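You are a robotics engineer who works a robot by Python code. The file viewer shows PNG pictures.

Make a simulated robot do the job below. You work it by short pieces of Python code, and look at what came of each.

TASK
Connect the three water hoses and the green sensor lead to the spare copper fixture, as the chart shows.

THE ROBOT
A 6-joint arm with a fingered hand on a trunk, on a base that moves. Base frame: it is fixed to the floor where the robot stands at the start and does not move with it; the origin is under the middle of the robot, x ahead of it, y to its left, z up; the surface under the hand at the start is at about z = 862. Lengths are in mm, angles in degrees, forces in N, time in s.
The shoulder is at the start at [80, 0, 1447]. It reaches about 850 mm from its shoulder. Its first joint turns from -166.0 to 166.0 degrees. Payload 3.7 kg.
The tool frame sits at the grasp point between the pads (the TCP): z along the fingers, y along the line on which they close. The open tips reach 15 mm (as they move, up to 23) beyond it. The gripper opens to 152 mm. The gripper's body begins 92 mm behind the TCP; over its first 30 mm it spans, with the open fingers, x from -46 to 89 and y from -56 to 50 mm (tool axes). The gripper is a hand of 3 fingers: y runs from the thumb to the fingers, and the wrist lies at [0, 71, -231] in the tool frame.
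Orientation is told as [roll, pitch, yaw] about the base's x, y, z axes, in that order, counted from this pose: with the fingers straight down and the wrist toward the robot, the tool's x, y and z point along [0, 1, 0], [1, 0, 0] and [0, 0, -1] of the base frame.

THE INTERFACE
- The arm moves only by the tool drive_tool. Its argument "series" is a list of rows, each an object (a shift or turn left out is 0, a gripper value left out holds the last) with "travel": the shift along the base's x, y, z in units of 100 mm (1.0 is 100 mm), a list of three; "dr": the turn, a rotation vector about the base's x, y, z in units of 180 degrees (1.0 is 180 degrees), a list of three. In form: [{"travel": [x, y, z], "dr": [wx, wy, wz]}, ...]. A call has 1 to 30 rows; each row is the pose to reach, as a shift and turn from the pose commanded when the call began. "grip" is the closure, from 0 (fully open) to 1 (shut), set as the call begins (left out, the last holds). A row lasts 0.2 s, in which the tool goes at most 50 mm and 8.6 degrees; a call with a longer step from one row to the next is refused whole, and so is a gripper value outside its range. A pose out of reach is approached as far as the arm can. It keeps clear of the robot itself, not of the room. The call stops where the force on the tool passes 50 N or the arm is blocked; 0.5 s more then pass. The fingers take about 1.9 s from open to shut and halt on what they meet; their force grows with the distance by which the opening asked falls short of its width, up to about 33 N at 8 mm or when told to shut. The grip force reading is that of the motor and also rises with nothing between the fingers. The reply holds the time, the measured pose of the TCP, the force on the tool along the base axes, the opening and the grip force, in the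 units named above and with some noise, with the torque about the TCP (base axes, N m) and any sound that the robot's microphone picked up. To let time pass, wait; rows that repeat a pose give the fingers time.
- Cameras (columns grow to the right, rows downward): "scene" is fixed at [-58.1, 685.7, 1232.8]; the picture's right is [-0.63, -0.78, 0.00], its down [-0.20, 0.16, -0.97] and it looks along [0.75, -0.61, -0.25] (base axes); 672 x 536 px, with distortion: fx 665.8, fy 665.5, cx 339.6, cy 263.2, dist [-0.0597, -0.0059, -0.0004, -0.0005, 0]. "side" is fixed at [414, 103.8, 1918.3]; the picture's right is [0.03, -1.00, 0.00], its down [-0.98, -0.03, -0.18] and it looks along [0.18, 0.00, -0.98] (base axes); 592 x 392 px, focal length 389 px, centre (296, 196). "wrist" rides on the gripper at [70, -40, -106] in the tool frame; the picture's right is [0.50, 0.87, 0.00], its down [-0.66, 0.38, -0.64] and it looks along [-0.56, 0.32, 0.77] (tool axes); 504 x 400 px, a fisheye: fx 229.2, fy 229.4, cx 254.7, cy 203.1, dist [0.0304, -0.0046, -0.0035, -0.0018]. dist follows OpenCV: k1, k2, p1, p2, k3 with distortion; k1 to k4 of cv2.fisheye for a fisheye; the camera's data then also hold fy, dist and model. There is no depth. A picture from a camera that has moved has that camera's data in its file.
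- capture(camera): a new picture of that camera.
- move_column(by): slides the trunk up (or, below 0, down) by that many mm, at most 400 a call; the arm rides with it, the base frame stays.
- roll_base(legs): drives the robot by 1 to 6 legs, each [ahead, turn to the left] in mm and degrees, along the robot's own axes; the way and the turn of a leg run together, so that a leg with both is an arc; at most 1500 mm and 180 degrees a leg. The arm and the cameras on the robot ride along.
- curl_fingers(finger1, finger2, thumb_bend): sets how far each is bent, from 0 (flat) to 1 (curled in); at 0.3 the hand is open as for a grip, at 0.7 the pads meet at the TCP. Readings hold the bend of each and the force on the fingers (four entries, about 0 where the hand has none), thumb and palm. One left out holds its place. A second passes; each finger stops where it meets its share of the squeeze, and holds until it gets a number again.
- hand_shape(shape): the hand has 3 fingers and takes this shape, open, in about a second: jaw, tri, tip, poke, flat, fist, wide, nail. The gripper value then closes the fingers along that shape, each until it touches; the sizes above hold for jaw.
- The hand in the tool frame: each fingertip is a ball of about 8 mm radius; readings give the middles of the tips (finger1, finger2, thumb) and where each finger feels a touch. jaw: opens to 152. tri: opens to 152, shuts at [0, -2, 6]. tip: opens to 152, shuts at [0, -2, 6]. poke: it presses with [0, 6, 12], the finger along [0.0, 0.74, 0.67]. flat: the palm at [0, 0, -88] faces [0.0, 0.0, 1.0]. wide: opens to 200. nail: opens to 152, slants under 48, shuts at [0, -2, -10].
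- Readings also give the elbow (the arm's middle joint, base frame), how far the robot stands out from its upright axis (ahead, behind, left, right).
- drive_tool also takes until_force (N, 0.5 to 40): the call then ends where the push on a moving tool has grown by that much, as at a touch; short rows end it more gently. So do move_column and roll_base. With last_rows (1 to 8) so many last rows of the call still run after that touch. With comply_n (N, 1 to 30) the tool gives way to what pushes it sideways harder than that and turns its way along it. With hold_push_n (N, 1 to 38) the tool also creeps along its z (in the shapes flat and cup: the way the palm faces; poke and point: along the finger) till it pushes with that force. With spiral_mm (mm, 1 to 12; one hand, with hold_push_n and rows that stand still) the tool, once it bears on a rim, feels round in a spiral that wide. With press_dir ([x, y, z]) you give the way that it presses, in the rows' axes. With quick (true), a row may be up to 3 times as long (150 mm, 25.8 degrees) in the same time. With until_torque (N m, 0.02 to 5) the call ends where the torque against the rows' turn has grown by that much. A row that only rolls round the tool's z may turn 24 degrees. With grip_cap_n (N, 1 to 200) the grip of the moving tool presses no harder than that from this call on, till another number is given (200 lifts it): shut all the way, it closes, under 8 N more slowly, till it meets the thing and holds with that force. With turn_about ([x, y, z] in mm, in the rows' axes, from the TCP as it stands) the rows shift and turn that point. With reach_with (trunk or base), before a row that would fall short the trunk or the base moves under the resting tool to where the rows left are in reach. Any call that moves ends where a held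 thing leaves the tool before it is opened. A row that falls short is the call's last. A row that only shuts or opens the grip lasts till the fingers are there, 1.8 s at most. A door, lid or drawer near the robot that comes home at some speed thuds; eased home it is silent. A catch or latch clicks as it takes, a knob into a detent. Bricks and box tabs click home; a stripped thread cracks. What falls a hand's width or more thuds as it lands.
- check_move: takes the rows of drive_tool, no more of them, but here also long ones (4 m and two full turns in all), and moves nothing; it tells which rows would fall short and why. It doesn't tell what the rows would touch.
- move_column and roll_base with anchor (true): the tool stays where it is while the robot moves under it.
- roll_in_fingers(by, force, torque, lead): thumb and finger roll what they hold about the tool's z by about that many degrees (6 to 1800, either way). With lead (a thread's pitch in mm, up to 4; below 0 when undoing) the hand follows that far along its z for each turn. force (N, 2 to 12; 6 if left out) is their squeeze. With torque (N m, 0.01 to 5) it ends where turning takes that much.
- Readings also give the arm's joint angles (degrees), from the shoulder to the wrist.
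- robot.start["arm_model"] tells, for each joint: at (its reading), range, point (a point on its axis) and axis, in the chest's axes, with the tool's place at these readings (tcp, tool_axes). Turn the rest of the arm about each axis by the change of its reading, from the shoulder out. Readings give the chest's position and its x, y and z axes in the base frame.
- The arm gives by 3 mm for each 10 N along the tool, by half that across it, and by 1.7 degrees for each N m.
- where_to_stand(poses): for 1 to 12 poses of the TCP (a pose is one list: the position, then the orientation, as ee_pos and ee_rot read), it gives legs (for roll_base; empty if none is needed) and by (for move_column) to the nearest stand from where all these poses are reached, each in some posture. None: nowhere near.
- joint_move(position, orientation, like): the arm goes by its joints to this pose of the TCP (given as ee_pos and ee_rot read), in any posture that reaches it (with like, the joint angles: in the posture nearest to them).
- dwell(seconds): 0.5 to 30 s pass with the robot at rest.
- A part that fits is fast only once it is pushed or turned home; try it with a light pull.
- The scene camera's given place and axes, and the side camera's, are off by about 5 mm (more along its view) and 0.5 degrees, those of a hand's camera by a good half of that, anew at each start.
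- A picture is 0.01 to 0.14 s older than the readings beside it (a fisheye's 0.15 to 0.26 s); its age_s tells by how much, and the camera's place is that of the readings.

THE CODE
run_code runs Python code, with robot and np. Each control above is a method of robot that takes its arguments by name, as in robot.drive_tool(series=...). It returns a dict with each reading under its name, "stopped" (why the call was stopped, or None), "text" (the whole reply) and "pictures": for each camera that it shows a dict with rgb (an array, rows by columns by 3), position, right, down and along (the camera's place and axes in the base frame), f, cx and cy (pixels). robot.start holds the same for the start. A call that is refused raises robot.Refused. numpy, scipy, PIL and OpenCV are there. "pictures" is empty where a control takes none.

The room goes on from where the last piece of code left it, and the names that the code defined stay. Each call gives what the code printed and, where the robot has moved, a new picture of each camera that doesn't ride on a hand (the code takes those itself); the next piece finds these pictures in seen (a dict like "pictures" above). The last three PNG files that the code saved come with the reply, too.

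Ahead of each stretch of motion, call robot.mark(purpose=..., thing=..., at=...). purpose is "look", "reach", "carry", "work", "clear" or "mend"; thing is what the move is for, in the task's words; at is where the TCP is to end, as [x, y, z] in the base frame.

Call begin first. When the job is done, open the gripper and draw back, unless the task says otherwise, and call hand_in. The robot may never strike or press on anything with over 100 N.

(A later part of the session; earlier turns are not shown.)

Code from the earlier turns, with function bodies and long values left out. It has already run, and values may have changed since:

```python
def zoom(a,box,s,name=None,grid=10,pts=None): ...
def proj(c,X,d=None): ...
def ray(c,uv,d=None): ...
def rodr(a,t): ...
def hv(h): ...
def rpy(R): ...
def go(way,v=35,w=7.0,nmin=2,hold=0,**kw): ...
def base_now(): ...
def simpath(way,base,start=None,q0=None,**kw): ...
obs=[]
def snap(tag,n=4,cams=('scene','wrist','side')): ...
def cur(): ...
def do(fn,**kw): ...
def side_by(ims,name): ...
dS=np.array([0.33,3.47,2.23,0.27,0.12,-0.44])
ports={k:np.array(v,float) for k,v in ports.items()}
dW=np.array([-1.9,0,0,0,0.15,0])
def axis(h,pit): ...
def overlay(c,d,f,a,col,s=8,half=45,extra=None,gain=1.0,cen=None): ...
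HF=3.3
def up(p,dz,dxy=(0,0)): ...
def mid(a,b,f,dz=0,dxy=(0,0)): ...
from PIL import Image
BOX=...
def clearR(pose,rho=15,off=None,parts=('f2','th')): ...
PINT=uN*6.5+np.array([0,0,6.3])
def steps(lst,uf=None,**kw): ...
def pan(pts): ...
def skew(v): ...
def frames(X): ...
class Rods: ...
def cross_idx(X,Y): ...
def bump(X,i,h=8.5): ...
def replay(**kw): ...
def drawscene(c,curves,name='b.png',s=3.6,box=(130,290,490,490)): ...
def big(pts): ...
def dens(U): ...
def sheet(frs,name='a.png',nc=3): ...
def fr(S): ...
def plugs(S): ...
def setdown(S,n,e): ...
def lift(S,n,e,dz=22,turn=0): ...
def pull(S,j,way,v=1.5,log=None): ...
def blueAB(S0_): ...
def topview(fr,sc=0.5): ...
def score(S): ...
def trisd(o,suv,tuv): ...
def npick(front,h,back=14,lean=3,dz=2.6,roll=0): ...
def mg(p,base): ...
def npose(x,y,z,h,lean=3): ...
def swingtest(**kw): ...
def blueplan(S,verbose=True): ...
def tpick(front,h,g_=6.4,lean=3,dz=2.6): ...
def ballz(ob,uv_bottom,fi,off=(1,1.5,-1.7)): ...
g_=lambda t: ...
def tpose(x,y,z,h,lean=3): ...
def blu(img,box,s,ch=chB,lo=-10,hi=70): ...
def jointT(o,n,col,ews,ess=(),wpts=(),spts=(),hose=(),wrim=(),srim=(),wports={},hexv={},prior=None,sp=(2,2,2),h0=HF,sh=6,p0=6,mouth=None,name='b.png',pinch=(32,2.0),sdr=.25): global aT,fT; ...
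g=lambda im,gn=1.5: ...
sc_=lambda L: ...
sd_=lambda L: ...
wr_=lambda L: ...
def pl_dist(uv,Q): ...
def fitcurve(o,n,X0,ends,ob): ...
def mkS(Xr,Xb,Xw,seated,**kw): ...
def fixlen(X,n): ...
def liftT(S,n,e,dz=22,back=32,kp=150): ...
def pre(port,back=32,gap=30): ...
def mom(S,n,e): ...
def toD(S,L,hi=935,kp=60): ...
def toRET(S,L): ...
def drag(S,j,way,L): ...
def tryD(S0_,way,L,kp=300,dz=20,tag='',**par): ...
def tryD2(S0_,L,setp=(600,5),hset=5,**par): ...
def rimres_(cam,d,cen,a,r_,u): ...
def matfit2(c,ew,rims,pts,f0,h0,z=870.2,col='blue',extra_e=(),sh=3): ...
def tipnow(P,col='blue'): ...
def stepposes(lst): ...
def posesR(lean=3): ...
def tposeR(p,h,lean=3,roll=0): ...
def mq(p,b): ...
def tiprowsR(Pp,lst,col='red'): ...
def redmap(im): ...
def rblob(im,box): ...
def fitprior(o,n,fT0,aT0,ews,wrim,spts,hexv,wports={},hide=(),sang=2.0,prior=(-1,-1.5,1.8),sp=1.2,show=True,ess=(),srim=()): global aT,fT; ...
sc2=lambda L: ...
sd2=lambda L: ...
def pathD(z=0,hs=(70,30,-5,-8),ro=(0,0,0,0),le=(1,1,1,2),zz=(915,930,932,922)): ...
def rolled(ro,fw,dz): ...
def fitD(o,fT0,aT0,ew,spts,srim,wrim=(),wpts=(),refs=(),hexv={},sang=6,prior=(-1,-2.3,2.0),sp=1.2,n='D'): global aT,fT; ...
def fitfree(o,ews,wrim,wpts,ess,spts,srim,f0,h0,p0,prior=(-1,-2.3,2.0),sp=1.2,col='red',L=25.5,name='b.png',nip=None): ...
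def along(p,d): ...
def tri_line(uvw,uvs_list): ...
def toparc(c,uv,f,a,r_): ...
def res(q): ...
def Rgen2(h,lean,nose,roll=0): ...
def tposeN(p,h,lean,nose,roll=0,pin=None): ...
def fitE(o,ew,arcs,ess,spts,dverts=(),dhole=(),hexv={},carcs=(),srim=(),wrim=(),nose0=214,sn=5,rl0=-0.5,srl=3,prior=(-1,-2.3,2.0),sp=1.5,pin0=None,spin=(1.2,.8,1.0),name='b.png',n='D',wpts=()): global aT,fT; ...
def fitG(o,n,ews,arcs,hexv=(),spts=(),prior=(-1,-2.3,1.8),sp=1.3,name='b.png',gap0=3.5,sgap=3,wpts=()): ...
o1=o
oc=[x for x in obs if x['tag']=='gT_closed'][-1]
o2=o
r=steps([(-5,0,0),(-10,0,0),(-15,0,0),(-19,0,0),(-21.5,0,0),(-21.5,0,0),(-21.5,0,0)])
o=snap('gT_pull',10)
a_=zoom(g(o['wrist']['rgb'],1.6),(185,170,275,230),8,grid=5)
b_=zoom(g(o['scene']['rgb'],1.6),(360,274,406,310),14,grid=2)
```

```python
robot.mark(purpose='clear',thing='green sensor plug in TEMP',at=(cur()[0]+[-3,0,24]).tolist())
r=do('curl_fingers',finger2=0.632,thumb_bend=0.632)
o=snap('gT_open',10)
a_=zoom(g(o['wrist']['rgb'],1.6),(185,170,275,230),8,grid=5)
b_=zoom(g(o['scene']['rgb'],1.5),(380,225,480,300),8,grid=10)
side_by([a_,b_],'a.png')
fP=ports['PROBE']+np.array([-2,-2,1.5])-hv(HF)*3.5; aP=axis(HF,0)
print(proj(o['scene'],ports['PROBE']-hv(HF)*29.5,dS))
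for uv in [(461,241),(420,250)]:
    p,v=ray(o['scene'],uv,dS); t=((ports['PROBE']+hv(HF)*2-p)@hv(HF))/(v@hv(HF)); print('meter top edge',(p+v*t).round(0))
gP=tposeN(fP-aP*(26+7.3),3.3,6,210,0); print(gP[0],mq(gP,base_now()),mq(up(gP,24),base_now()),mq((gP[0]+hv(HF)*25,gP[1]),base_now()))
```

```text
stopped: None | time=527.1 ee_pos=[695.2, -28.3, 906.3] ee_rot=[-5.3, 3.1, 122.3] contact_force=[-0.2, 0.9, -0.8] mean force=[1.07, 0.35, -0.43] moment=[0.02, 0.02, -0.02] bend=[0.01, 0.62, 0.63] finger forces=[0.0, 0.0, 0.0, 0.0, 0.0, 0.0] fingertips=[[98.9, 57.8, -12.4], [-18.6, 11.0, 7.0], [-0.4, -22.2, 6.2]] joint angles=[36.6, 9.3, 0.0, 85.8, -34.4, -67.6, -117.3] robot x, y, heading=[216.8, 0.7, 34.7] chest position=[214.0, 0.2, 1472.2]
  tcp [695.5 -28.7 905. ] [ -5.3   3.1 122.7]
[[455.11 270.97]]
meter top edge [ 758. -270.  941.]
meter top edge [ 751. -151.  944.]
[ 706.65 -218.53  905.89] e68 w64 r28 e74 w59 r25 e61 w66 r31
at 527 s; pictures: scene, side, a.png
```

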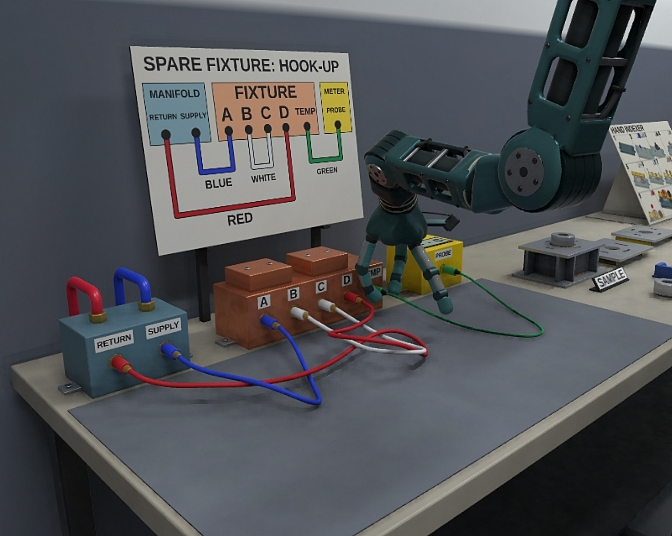

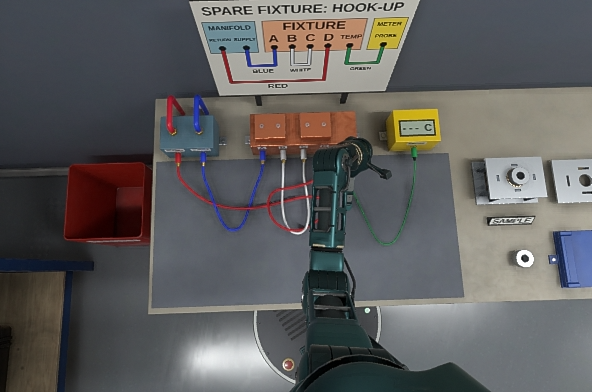

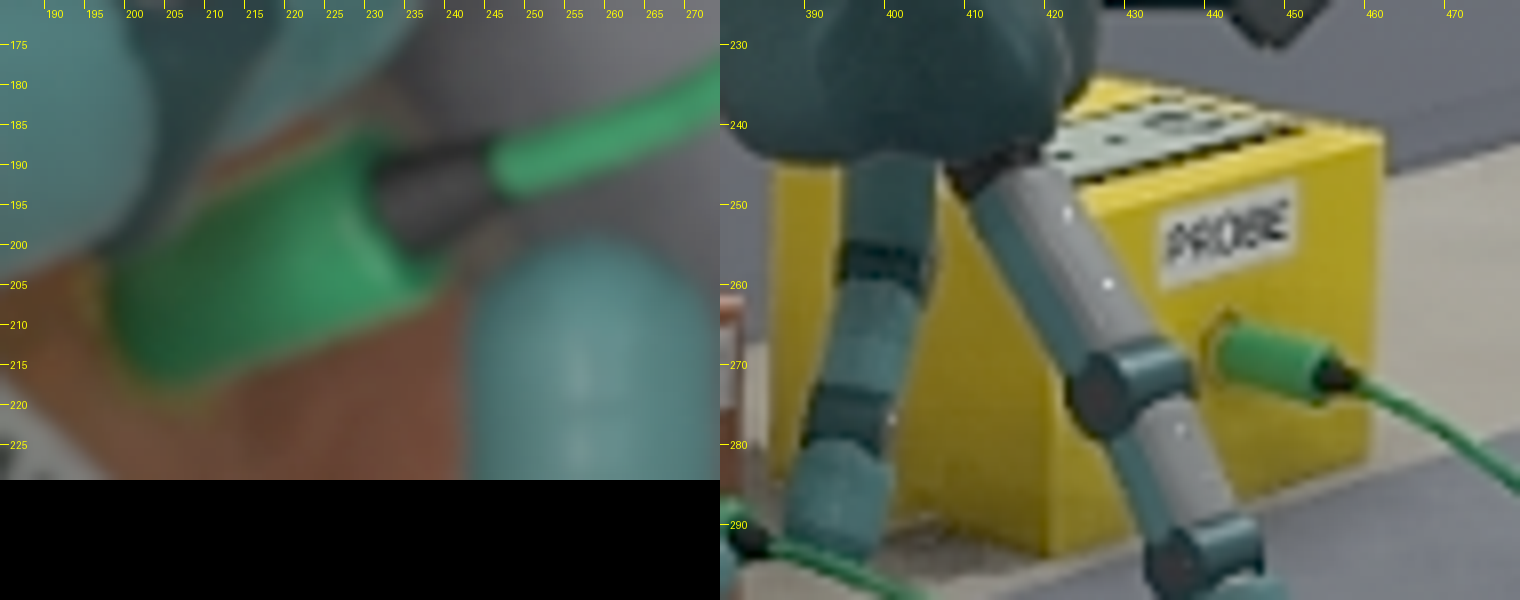

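```python
print(BOX)
gP=tposeN(fP-aP*(26+7.3),3.3,8,210,0); hP=up(gP,13,(-1,0))
c0=cur()
way=[up(c0,15,(-2,0)),up(mid(c0,gP,.07),27,(-5,0)),up(mid(c0,gP,.5),30,(-8,0)),up(mid(c0,gP,.93),25,(-4,0)),hP]
print([clearR(p,rho=18) for p in way],simpath(way,base_now(),v=26,w=6)[0])
robot.mark(purpose='reach',thing='green sensor plug in PROBE, by its tail',at=gP[0].tolist())
r=go(way,v=26,w=6,hold=1)
print(hP[0].round(1),rpy(hP[1]).round(1))
o=snap('gP_hov',10); c=o['wrist']; P_,R_=cur()
a_=overlay(c,dW,fP,aP,'green',s=8,half=50,extra=[(fP-aP*36.3,2.6,'cyan')],gain=1.3)
b_=zoom(g(o['scene']['rgb'],1.4),(428,248,474,286),18,grid=2)
side_by([a_,b_],'a.png')
```

```text
{'fix': ((0, 90), (-205, 88), (-40, 41)), 'cap1': ((12, 75), (-6, 69), (41, 69.5)), 'cap2': ((12, 75), (-123, -47), (41, 69.5)), 'man': ((0, 80), (np.float64(183.25169392195735), np.float64(315.3634371568536)), (-40, 41)), 'pS': ((36, 130), (np.float64(204.25169392195735), np.float64(226.25169392195735)), (41, 90)), 'pR': ((36, 130), (np.float64(272.3634371568536), np.float64(294.3634371568536)), (41, 90))}
[{'f2': 19.0, 'th': 19.5}, {'f2': 24.0, 'th': 24.5}, {'f2': 33.7, 'th': 73.1}, {'f2': 91.8, 'th': 148.6}, {'f2': 101.0, 'th': 161.1}] [44, 44, 44, 41, 37, 34, 31, 28, 26, 26]
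stopped: None | time=529.7 ee_pos=[708.0, -218.4, 917.7] ee_rot=[-7.1, 4.0, 122.5] contact_force=[0.2, -0.1, 0.1] moment=[-0.01, 0.03, -0.01] bend=[0.01, 0.63, 0.63] finger forces=[0.1, 0.0, 0.1, 0.0, 0.0, 0.0] fingertips=[[98.9, 57.8, -12.4], [-18.6, 11.0, 7.0], [-0.4, -22.2, 6.2]] joint angles=[64.0, 19.6, 0.0, 72.9, -18.2, -51.2, -143.6] robot x, y, heading=[216.8, 0.7, 34.7] chest position=[213.9, 0.0, 1472.2]
  >> joints allow a turn about the tool's z of: [100.0, -10.0]
  tcp [ 706.9 -218.6  916.7] [ -7.1   4.  122.7]
[ 705.5 -218.5  918.6] [ -6.9   4.  123.1]
at 530 s; pictures: scene, side, a.png
```

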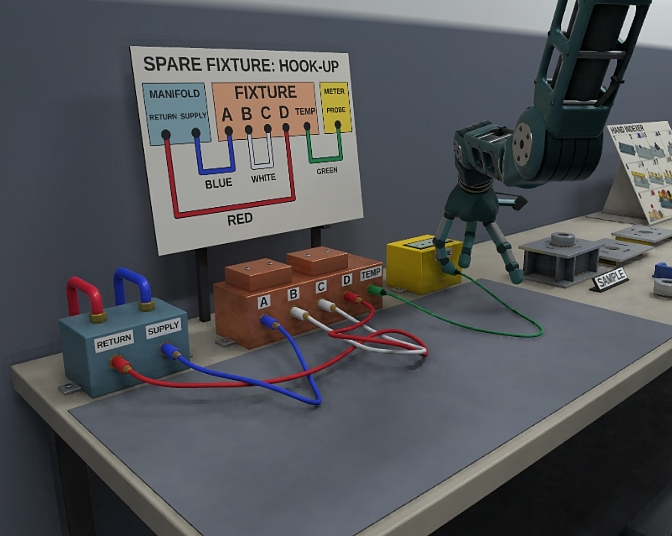

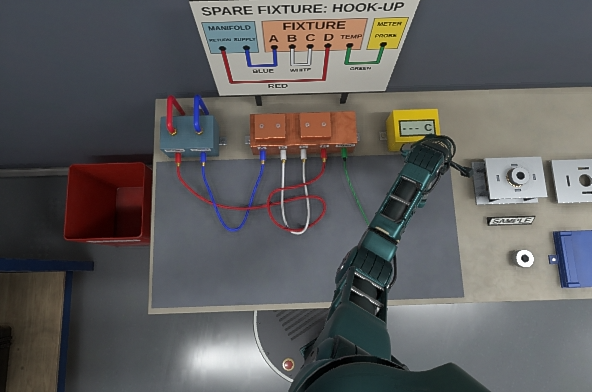

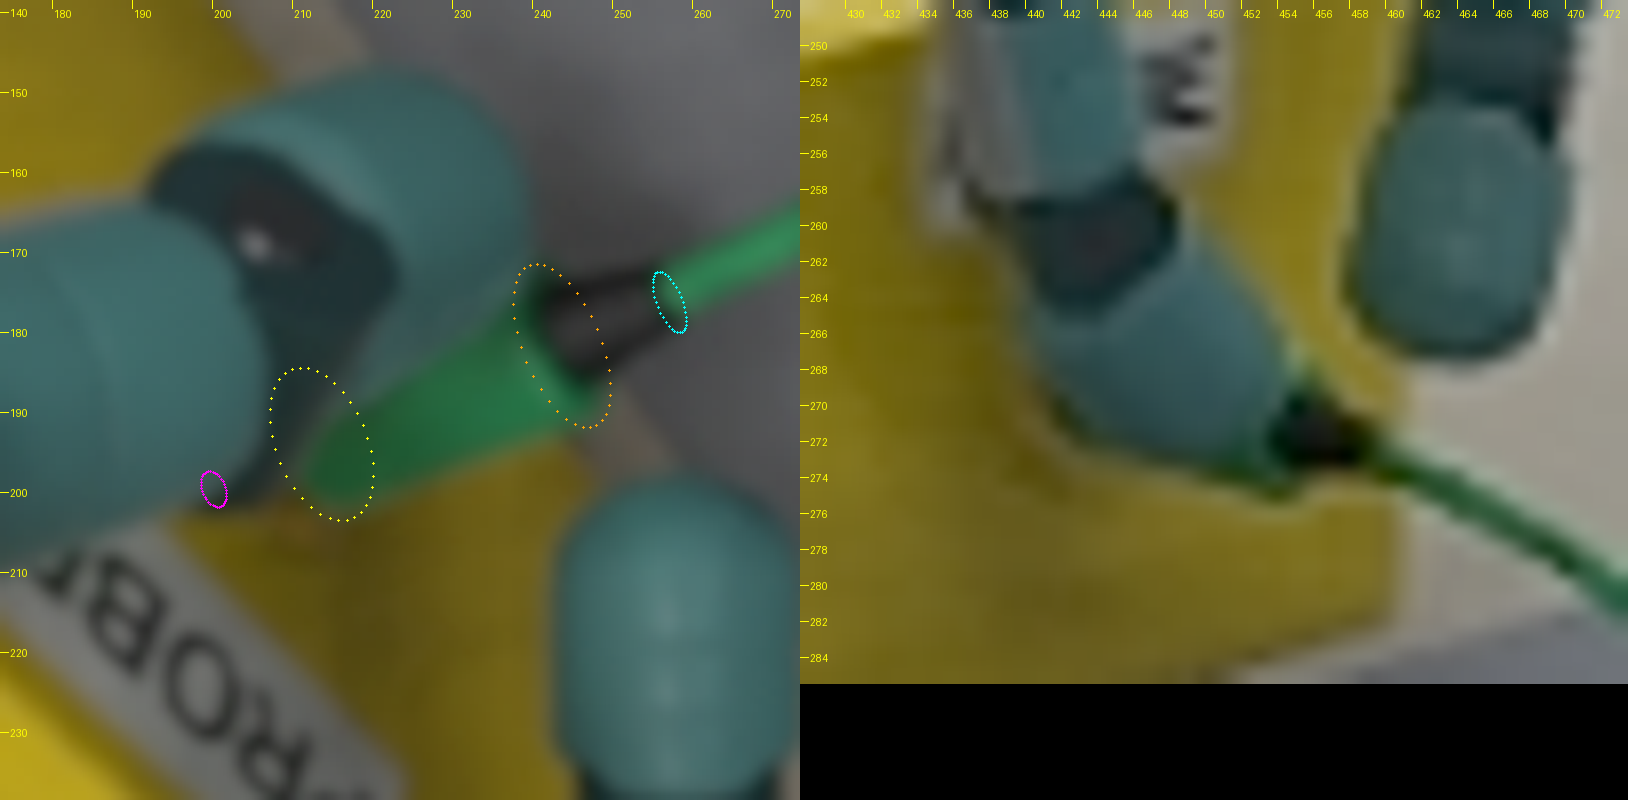

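```python
gP2=up(gP,0.0,(-0.2,0))
r=go([mid(cur(),gP2,.55),gP2],v=5,w=3,hold=1)
print(gP2[0].round(1))
o=snap('gP_down',10); c=o['wrist']; P_,R_=cur()
a_=overlay(c,dW,P_+R_@PINT+aP*33.3,aP,'green',s=8,half=50,extra=[(P_+R_@PINT-aP*3.0,2.6,'cyan')],gain=1.3)
b_=zoom(g(o['scene']['rgb'],1.4),(428,248,474,286),18,grid=2)
side_by([a_,b_],'a.png')
```

```text
stopped: None | time=530.6 ee_pos=[708.1, -217.2, 906.0] ee_rot=[-6.4, 4.2, 122.9] contact_force=[0.4, 0.4, -0.6] moment=[0.0, 0.03, 0.01] bend=[0.01, 0.63, 0.63] finger forces=[0.0, 0.0, 0.0, 0.0, 0.1, 0.0] fingertips=[[98.9, 57.8, -12.4], [-18.6, 11.0, 7.0], [-0.4, -22.2, 6.2]] joint angles=[63.9, 20.0, 0.0, 70.1, -19.0, -48.9, -143.1] robot x, y, heading=[216.8, 0.7, 34.7] chest position=[213.9, 0.0, 1472.2]
  >> joints allow a turn about the tool's z of: [90.0, -10.0]
  tcp [ 706.7 -217.1  905.7] [ -6.6   4.1 123.2]
[ 706.3 -218.5  905.6]
at 531 s; pictures: scene, side, a.png
```

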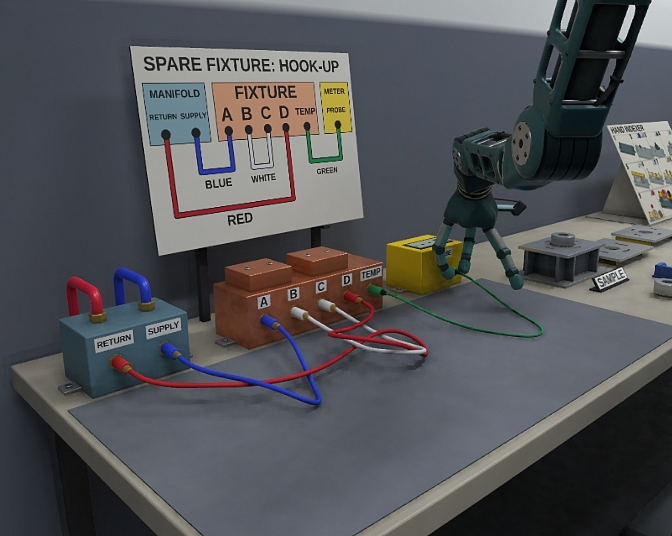

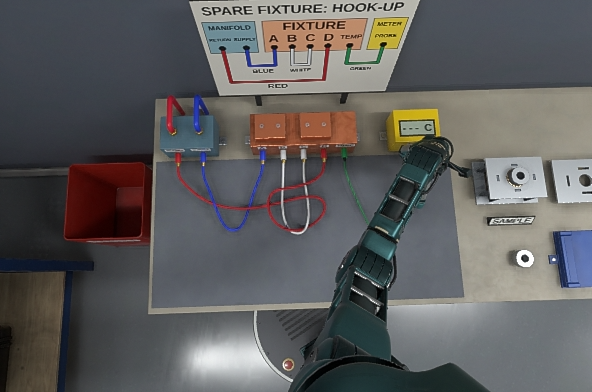

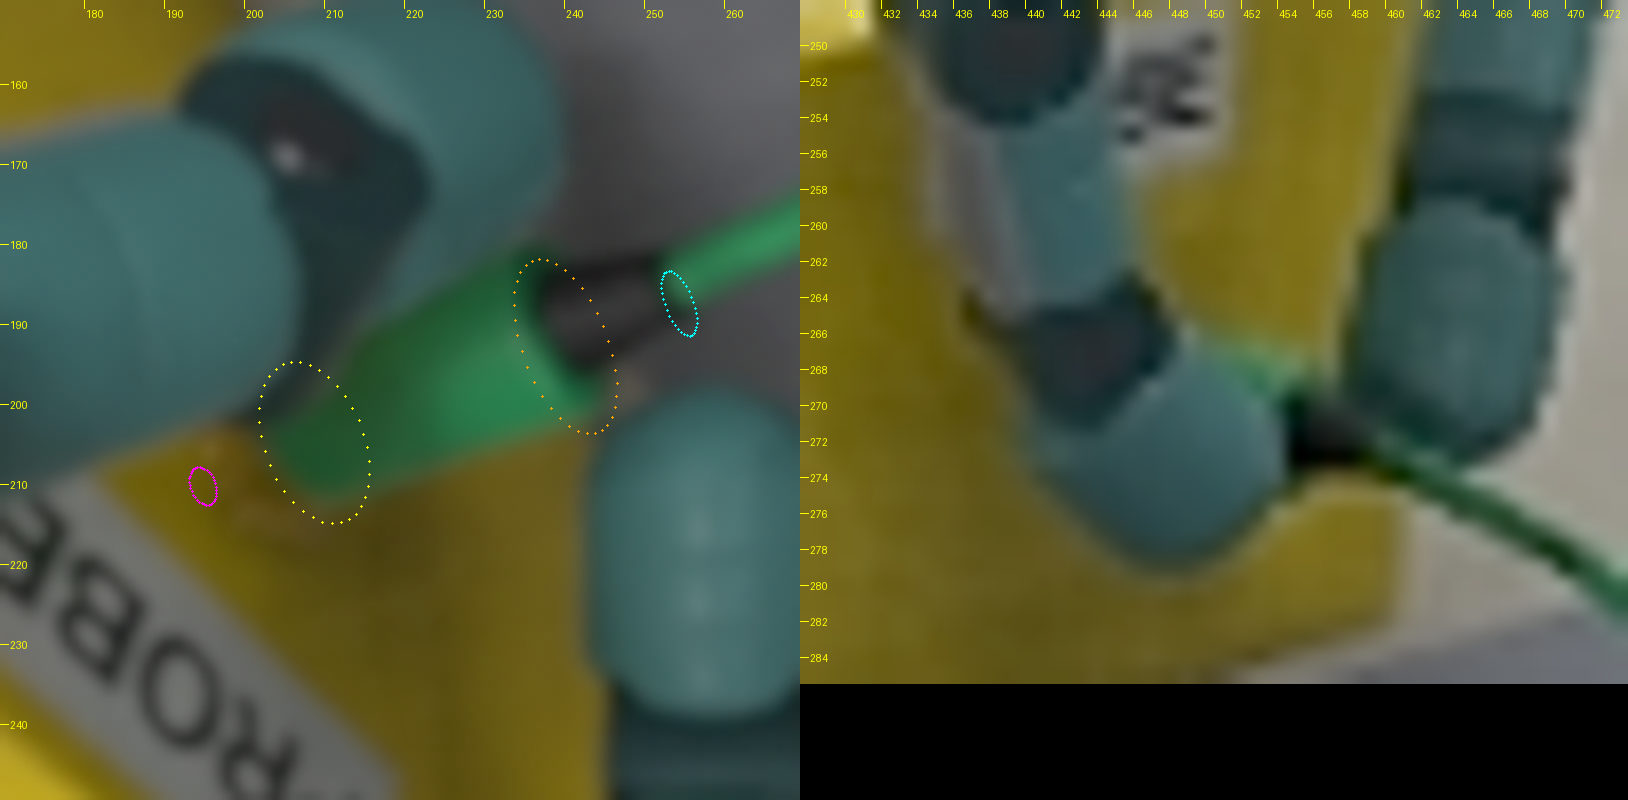

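```python
r=do('curl_fingers',finger2=0.70,thumb_bend=0.70)
o1=snap('gP_closed',4)
robot.mark(purpose='work',thing='push the green sensor plug home in PROBE',at=(cur()[0]+hv(HF)*7).tolist())
ff=r['finger forces']
if min(ff[1],ff[4])>1:
    r=steps([(2.5,-.6,-.3),(5,-1,-.4),(8,-1.2,-.3),(11,-1.2,0),(13.5,-1.2,.2),(15,-1.2,.3),(15,-1.2,.3),(15,-1.2,.3)])
    print([l for l in r['text'].split('\n') if 'heard' in l])
o=snap('gP_push1',10)
a_=zoom(g(o1['wrist']['rgb'],1.6),(185,170,275,230),6,grid=5)
a2=zoom(g(o['wrist']['rgb'],1.6),(185,170,275,230),6,grid=5)
b_=zoom(g(o['scene']['rgb'],1.4),(428,248,474,286),11,grid=2)
side_by([a_,a2,b_],'a.png')
```

```text
stopped: None | time=531.9 ee_pos=[710.1, -218.3, 906.0] ee_rot=[-6.4, 4.2, 122.9] contact_force=[1.2, 0.4, 0.3] mean force=[0.37, 0.1, -0.07] moment=[-0.02, 0.0, 0.06] bend=[0.01, 0.68, 0.69] finger forces=[0.0, 12.9, 0.0, 0.0, 12.6, 0.0] fingertips=[[98.9, 57.8, -12.4], [-9.0, 5.2, 7.9], [-0.5, -10.2, 5.7]] joint angles=[63.9, 20.0, 0.0, 69.9, -19.0, -48.7, -143.0] robot x, y, heading=[216.8, 0.7, 34.7] chest position=[214.1, 0.1, 1472.2]
  >> touch: [-, [-8.0, 0.0, 7.2], [-3.9, -6.6, 6.1]]
  tcp [ 707.2 -217.4  905.5] [ -6.6   4.1 123.2]
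stopped: None | time=533.5 ee_pos=[711.5, -217.9, 904.7] ee_rot=[-5.7, 3.6, 123.0] contact_force=[-16.6, 1.9, 1.7] mean force=[-16.48, 1.34, 0.44] moment=[-0.03, 0.09, 0.11] bend=[0.01, 0.68, 0.7] finger forces=[0.0, 20.0, 0.1, 0.1, 14.9, 0.1] fingertips=[[98.9, 57.8, -12.4], [-9.7, 6.0, 7.2], [-0.1, -10.1, 7.8]] joint angles=[63.3, 22.0, 0.0, 66.5, -20.1, -48.6, -142.2] robot x, y, heading=[216.7, 0.6, 34.7] chest position=[209.0, -0.4, 1473.9]
  >> touch: [-, [-9.1, 0.8, 7.5], [-3.0, -6.0, 7.7]]
  >> joints allow a turn about the tool's z of: [80.0, -20.0]
  tcp [ 710.5 -220.1  904.3] [ -5.7   3.6 123.2]
[]
at 534 s; pictures: scene, side, a.png
```

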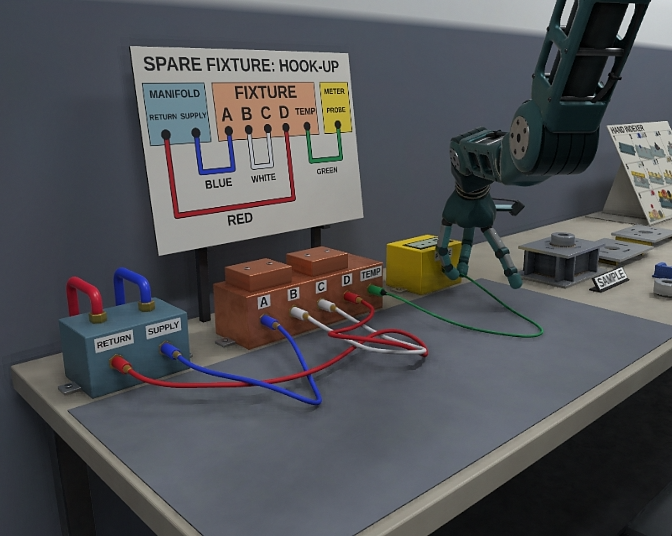

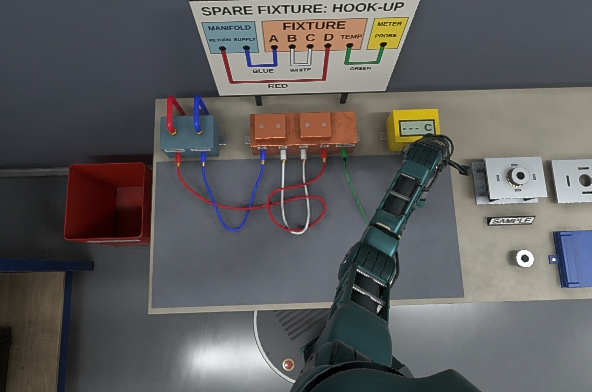

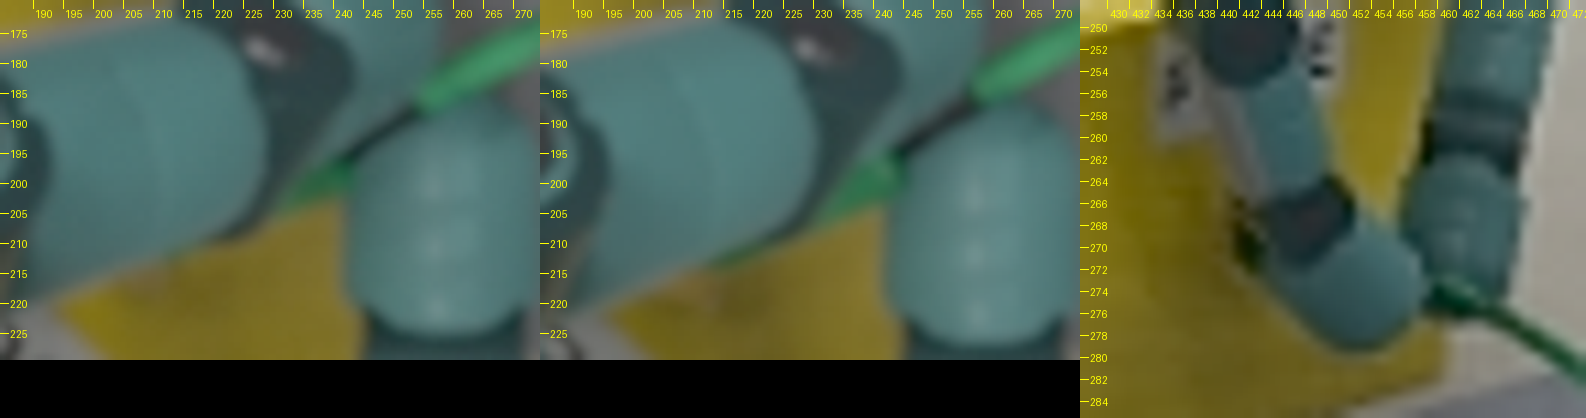

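```python
r=steps([(1,1,0),(2.5,1.8,-.1),(4.3,2.2,-.2),(6,2.4,-.3),(6,2.4,-.3),(6,2.4,-.3)])
print([l for l in r['text'].split('\n') if 'heard' in l])
o1=o; o=snap('gP_push2',10)
a_=zoom(g(o1['wrist']['rgb'],1.6),(185,170,275,230),6,grid=5)
a2=zoom(g(o['wrist']['rgb'],1.6),(185,170,275,230),6,grid=5)
b_=zoom(g(o['scene']['rgb'],1.4),(428,248,474,286),11,grid=2)
side_by([a_,a2,b_],'a.png')
```

```text
stopped: None | time=534.9 ee_pos=[715.5, -214.7, 905.4] ee_rot=[-5.6, 3.7, 122.7] contact_force=[-19.5, -1.2, 1.2] mean force=[-19.29, -1.85, 1.68] moment=[-0.02, 0.06, 0.0] bend=[0.01, 0.68, 0.69] finger forces=[0.0, 18.6, 0.0, 0.1, 20.2, 0.1] fingertips=[[98.9, 57.8, -12.4], [-8.8, 5.9, 8.7], [-0.3, -10.1, 5.7]] joint angles=[62.6, 22.7, 0.0, 65.3, -21.1, -48.6, -140.9] robot x, y, heading=[216.8, 0.7, 34.7] chest position=[208.6, -1.5, 1471.5]
  >> touch: [-, [-9.7, 0.7, 6.9], [-3.4, -7.0, 5.7]]
  >> joints allow a turn about the tool's z of: [70.0, -20.0]
  >> heard: snap
  tcp [ 716.  -216.7  904.6] [ -5.6   3.5 123.1]
['heard: snap']
at 535 s; pictures: scene, side, a.png
```

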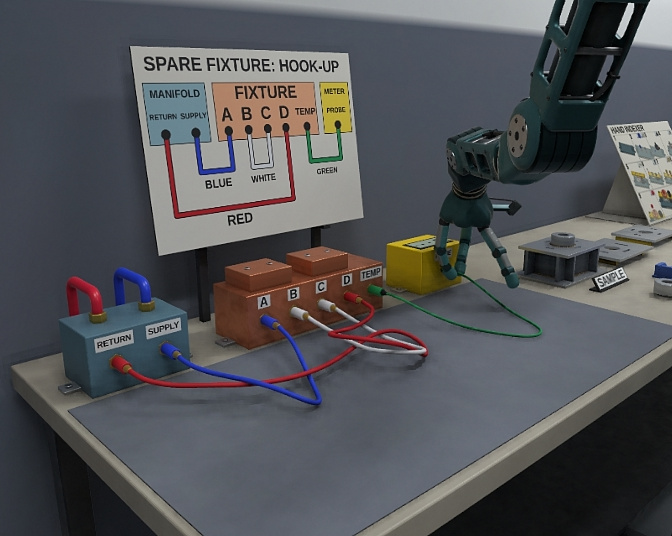

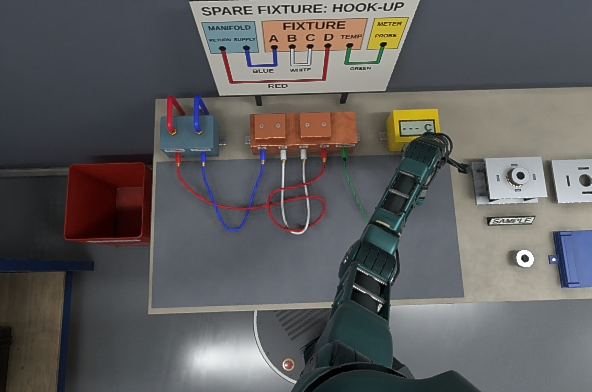

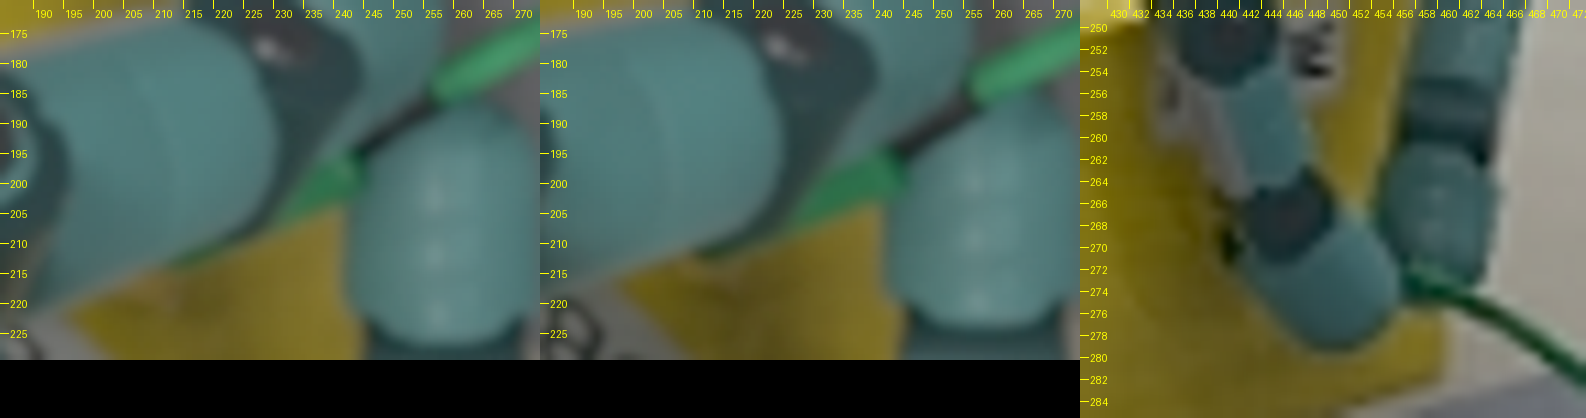

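```python
robot.mark(purpose='work',thing='light pull on the green sensor plug in PROBE',at=(cur()[0]-hv(HF)*7).tolist())
r=steps([(-5,-.3,0),(-10,-.6,0),(-15,-.9,0),(-18.5,-1.2,0),(-20.5,-1.2,0),(-20.5,-1.2,0),(-20.5,-1.2,0)])
print([l for l in r['text'].split('\n') if 'heard' in l])
o=snap('gP_pull',10)
a_=zoom(g(o['wrist']['rgb'],1.6),(185,170,275,230),8,grid=5)
b_=zoom(g(o['scene']['rgb'],1.4),(428,248,474,286),13,grid=2)
c_=zoom(o['side']['rgb'],(385,105,445,150),8,grid=0)
side_by([a_,b_,c_],'a.png')
```

```text
stopped: None | time=536.7 ee_pos=[709.3, -215.9, 906.7] ee_rot=[-6.6, 4.3, 122.9] contact_force=[3.7, -1.1, -1.7] mean force=[3.13, -0.58, -1.27] moment=[0.01, -0.02, -0.01] bend=[0.01, 0.69, 0.7] finger forces=[0.0, 6.2, 0.1, 0.0, 5.8, 0.1] fingertips=[[98.9, 57.8, -12.4], [-10.3, 5.8, 5.7], [0.0, -9.0, 6.7]] joint angles=[63.8, 19.9, 0.0, 70.3, -19.0, -48.9, -143.0] robot x, y, heading=[216.8, 0.7, 34.7] chest position=[215.5, -1.1, 1472.8]
  >> touch: [-, [-8.1, -0.1, 5.2], [-3.9, -3.9, 6.2]]
  >> joints allow a turn about the tool's z of: [90.0, -10.0]
  tcp [ 709.7 -218.1  906.9] [ -6.7   4.2 123.2]
[]
at 537 s; pictures: scene, side, a.png
```

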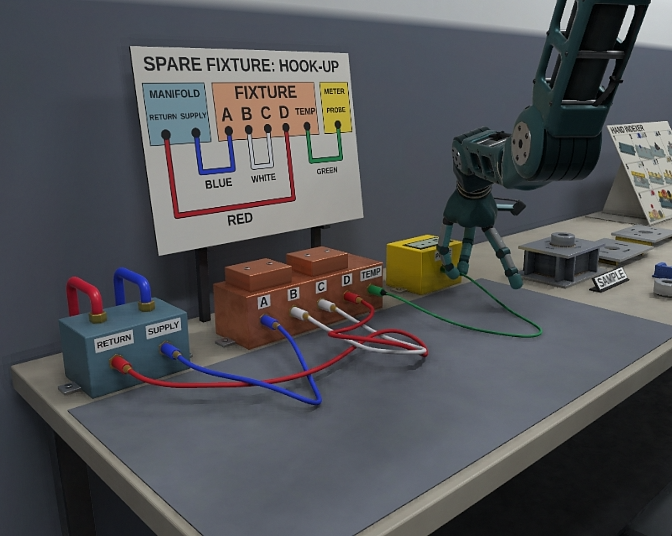

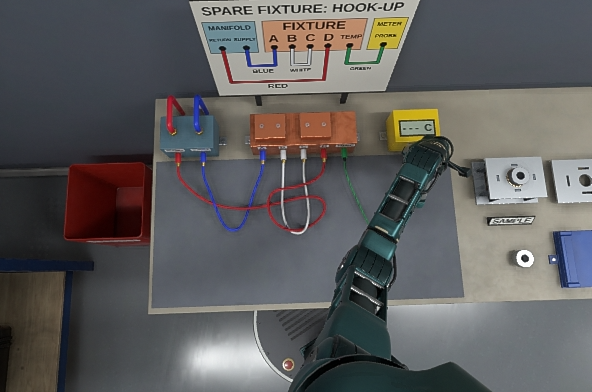

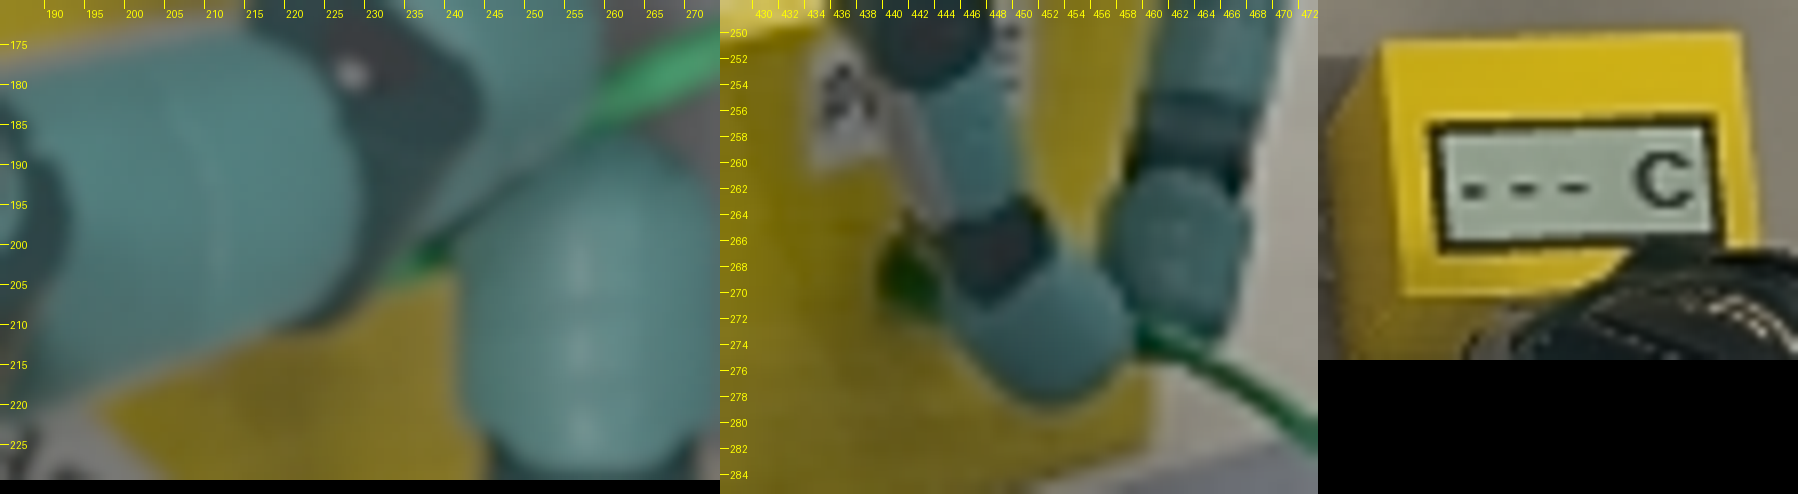

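```python
robot.mark(purpose='clear',thing='green sensor plug in PROBE',at=[615,-235,1030])
r=do('curl_fingers',finger2=0.632,thumb_bend=0.632)
o_po=snap('gP_open',10)
c0=cur(); Rz=rodr(np.array([0,0,1.]),np.radians(-8))
p1=up(c0,18,(-2,0)); p2=(c0[0]+np.array([-16,-2,48]),c0[1]); p3=(c0[0]+np.array([-48,-8,82]),rodr(np.array([0,0,1.]),np.radians(-4))@c0[1]); p4=(np.array([615,-235,1030.]),Rz@c0[1])
print(simpath([p1,p2,p3,p4],base_now(),v=25,w=5)[0])
r=go([p1,p2,p3],v=24,w=5)
r=go([p4],v=10,w=5,grip=0.0,hold=2)
print([l for l in r['text'].split('\n') if 'heard' in l], r['gripper_width'])
o=snap('final',14)
zoom(g(o['scene']['rgb'],1.3),(90,230,480,420),4,'a.png',grid=0)
zoom(g(o['side']['rgb'],1.1),(150,95,450,260),5,'b.png',grid=0)
a_=zoom(g(o_po['wrist']['rgb'],1.6),(185,170,275,230),8,grid=5)
side_by([a_,Image.fromarray(g(o['wrist']['rgb'],1.3)).resize((1008,800),Image.BICUBIC)],'c.png')
```

```text
stopped: None | time=538.0 ee_pos=[708.1, -216.8, 908.2] ee_rot=[-6.5, 4.2, 122.9] contact_force=[-1.1, -0.6, -0.8] mean force=[0.3, 0.2, -0.1] moment=[-0.02, -0.02, -0.03] bend=[0.01, 0.63, 0.63] finger forces=[0.0, 0.0, 0.0, 0.0, 0.0, 0.1] fingertips=[[98.9, 57.8, -12.4], [-18.6, 10.7, 5.4], [0.1, -22.5, 6.2]] joint angles=[63.8, 19.8, 0.0, 70.6, -19.0, -49.2, -143.1] robot x, y, heading=[216.8, 0.7, 34.7] chest position=[213.4, -1.1, 1472.8]
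  tcp [ 706.7 -217.1  907. ] [ -6.7   4.1 123.2]
[26, 23, 22, 21, 20, 19, 18]
stopped: None | time=539.5 ee_pos=[659.7, -224.7, 988.5] ee_rot=[-6.6, 4.0, 119.1] contact_force=[0.4, 0.3, 0.7] moment=[0.0, 0.04, -0.02] bend=[0.01, 0.63, 0.63] finger forces=[0.1, 0.1, 0.0, 0.1, 0.0, 0.0] fingertips=[[98.9, 57.8, -12.4], [-18.6, 10.7, 5.4], [0.1, -22.5, 6.2]] joint angles=[67.5, 14.4, 0.0, 96.6, -15.3, -69.1, -150.0] robot x, y, heading=[216.8, 0.7, 34.7] chest position=[213.5, -1.0, 1472.8]
  >> joints allow a turn about the tool's z of: [90.0, -10.0]
  tcp [ 661.2 -225.9  990. ] [ -6.6   3.9 119.3]
stopped: None | time=541.3 ee_pos=[611.3, -235.0, 1029.9] ee_rot=[-7.0, 4.2, 114.8] contact_force=[0.0, 0.1, 0.2] mean force=[0.13, 0.5, -0.12] moment=[0.02, 0.01, -0.03] bend=[0.3, 0.3, 0.31] finger forces=[0.1, 0.0, 0.0, 0.1, 0.0, 0.0] fingertips=[[73.1, 42.3, 6.8], [-72.7, 42.3, 6.2], [0.2, -84.1, 5.5]] joint angles=[72.3, 11.4, 0.0, 110.2, -14.0, -78.8, -153.2] robot x, y, heading=[216.8, 0.7, 34.7] chest position=[213.3, -1.0, 1472.8]
  >> joints allow a turn about the tool's z of: [70.0, -10.0]
  tcp [ 613.6 -236.  1028.9] [ -6.8   4.2 115.2]
[] 150.7
at 541 s; pictures: scene, side, a.png, b.png, c.png
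```

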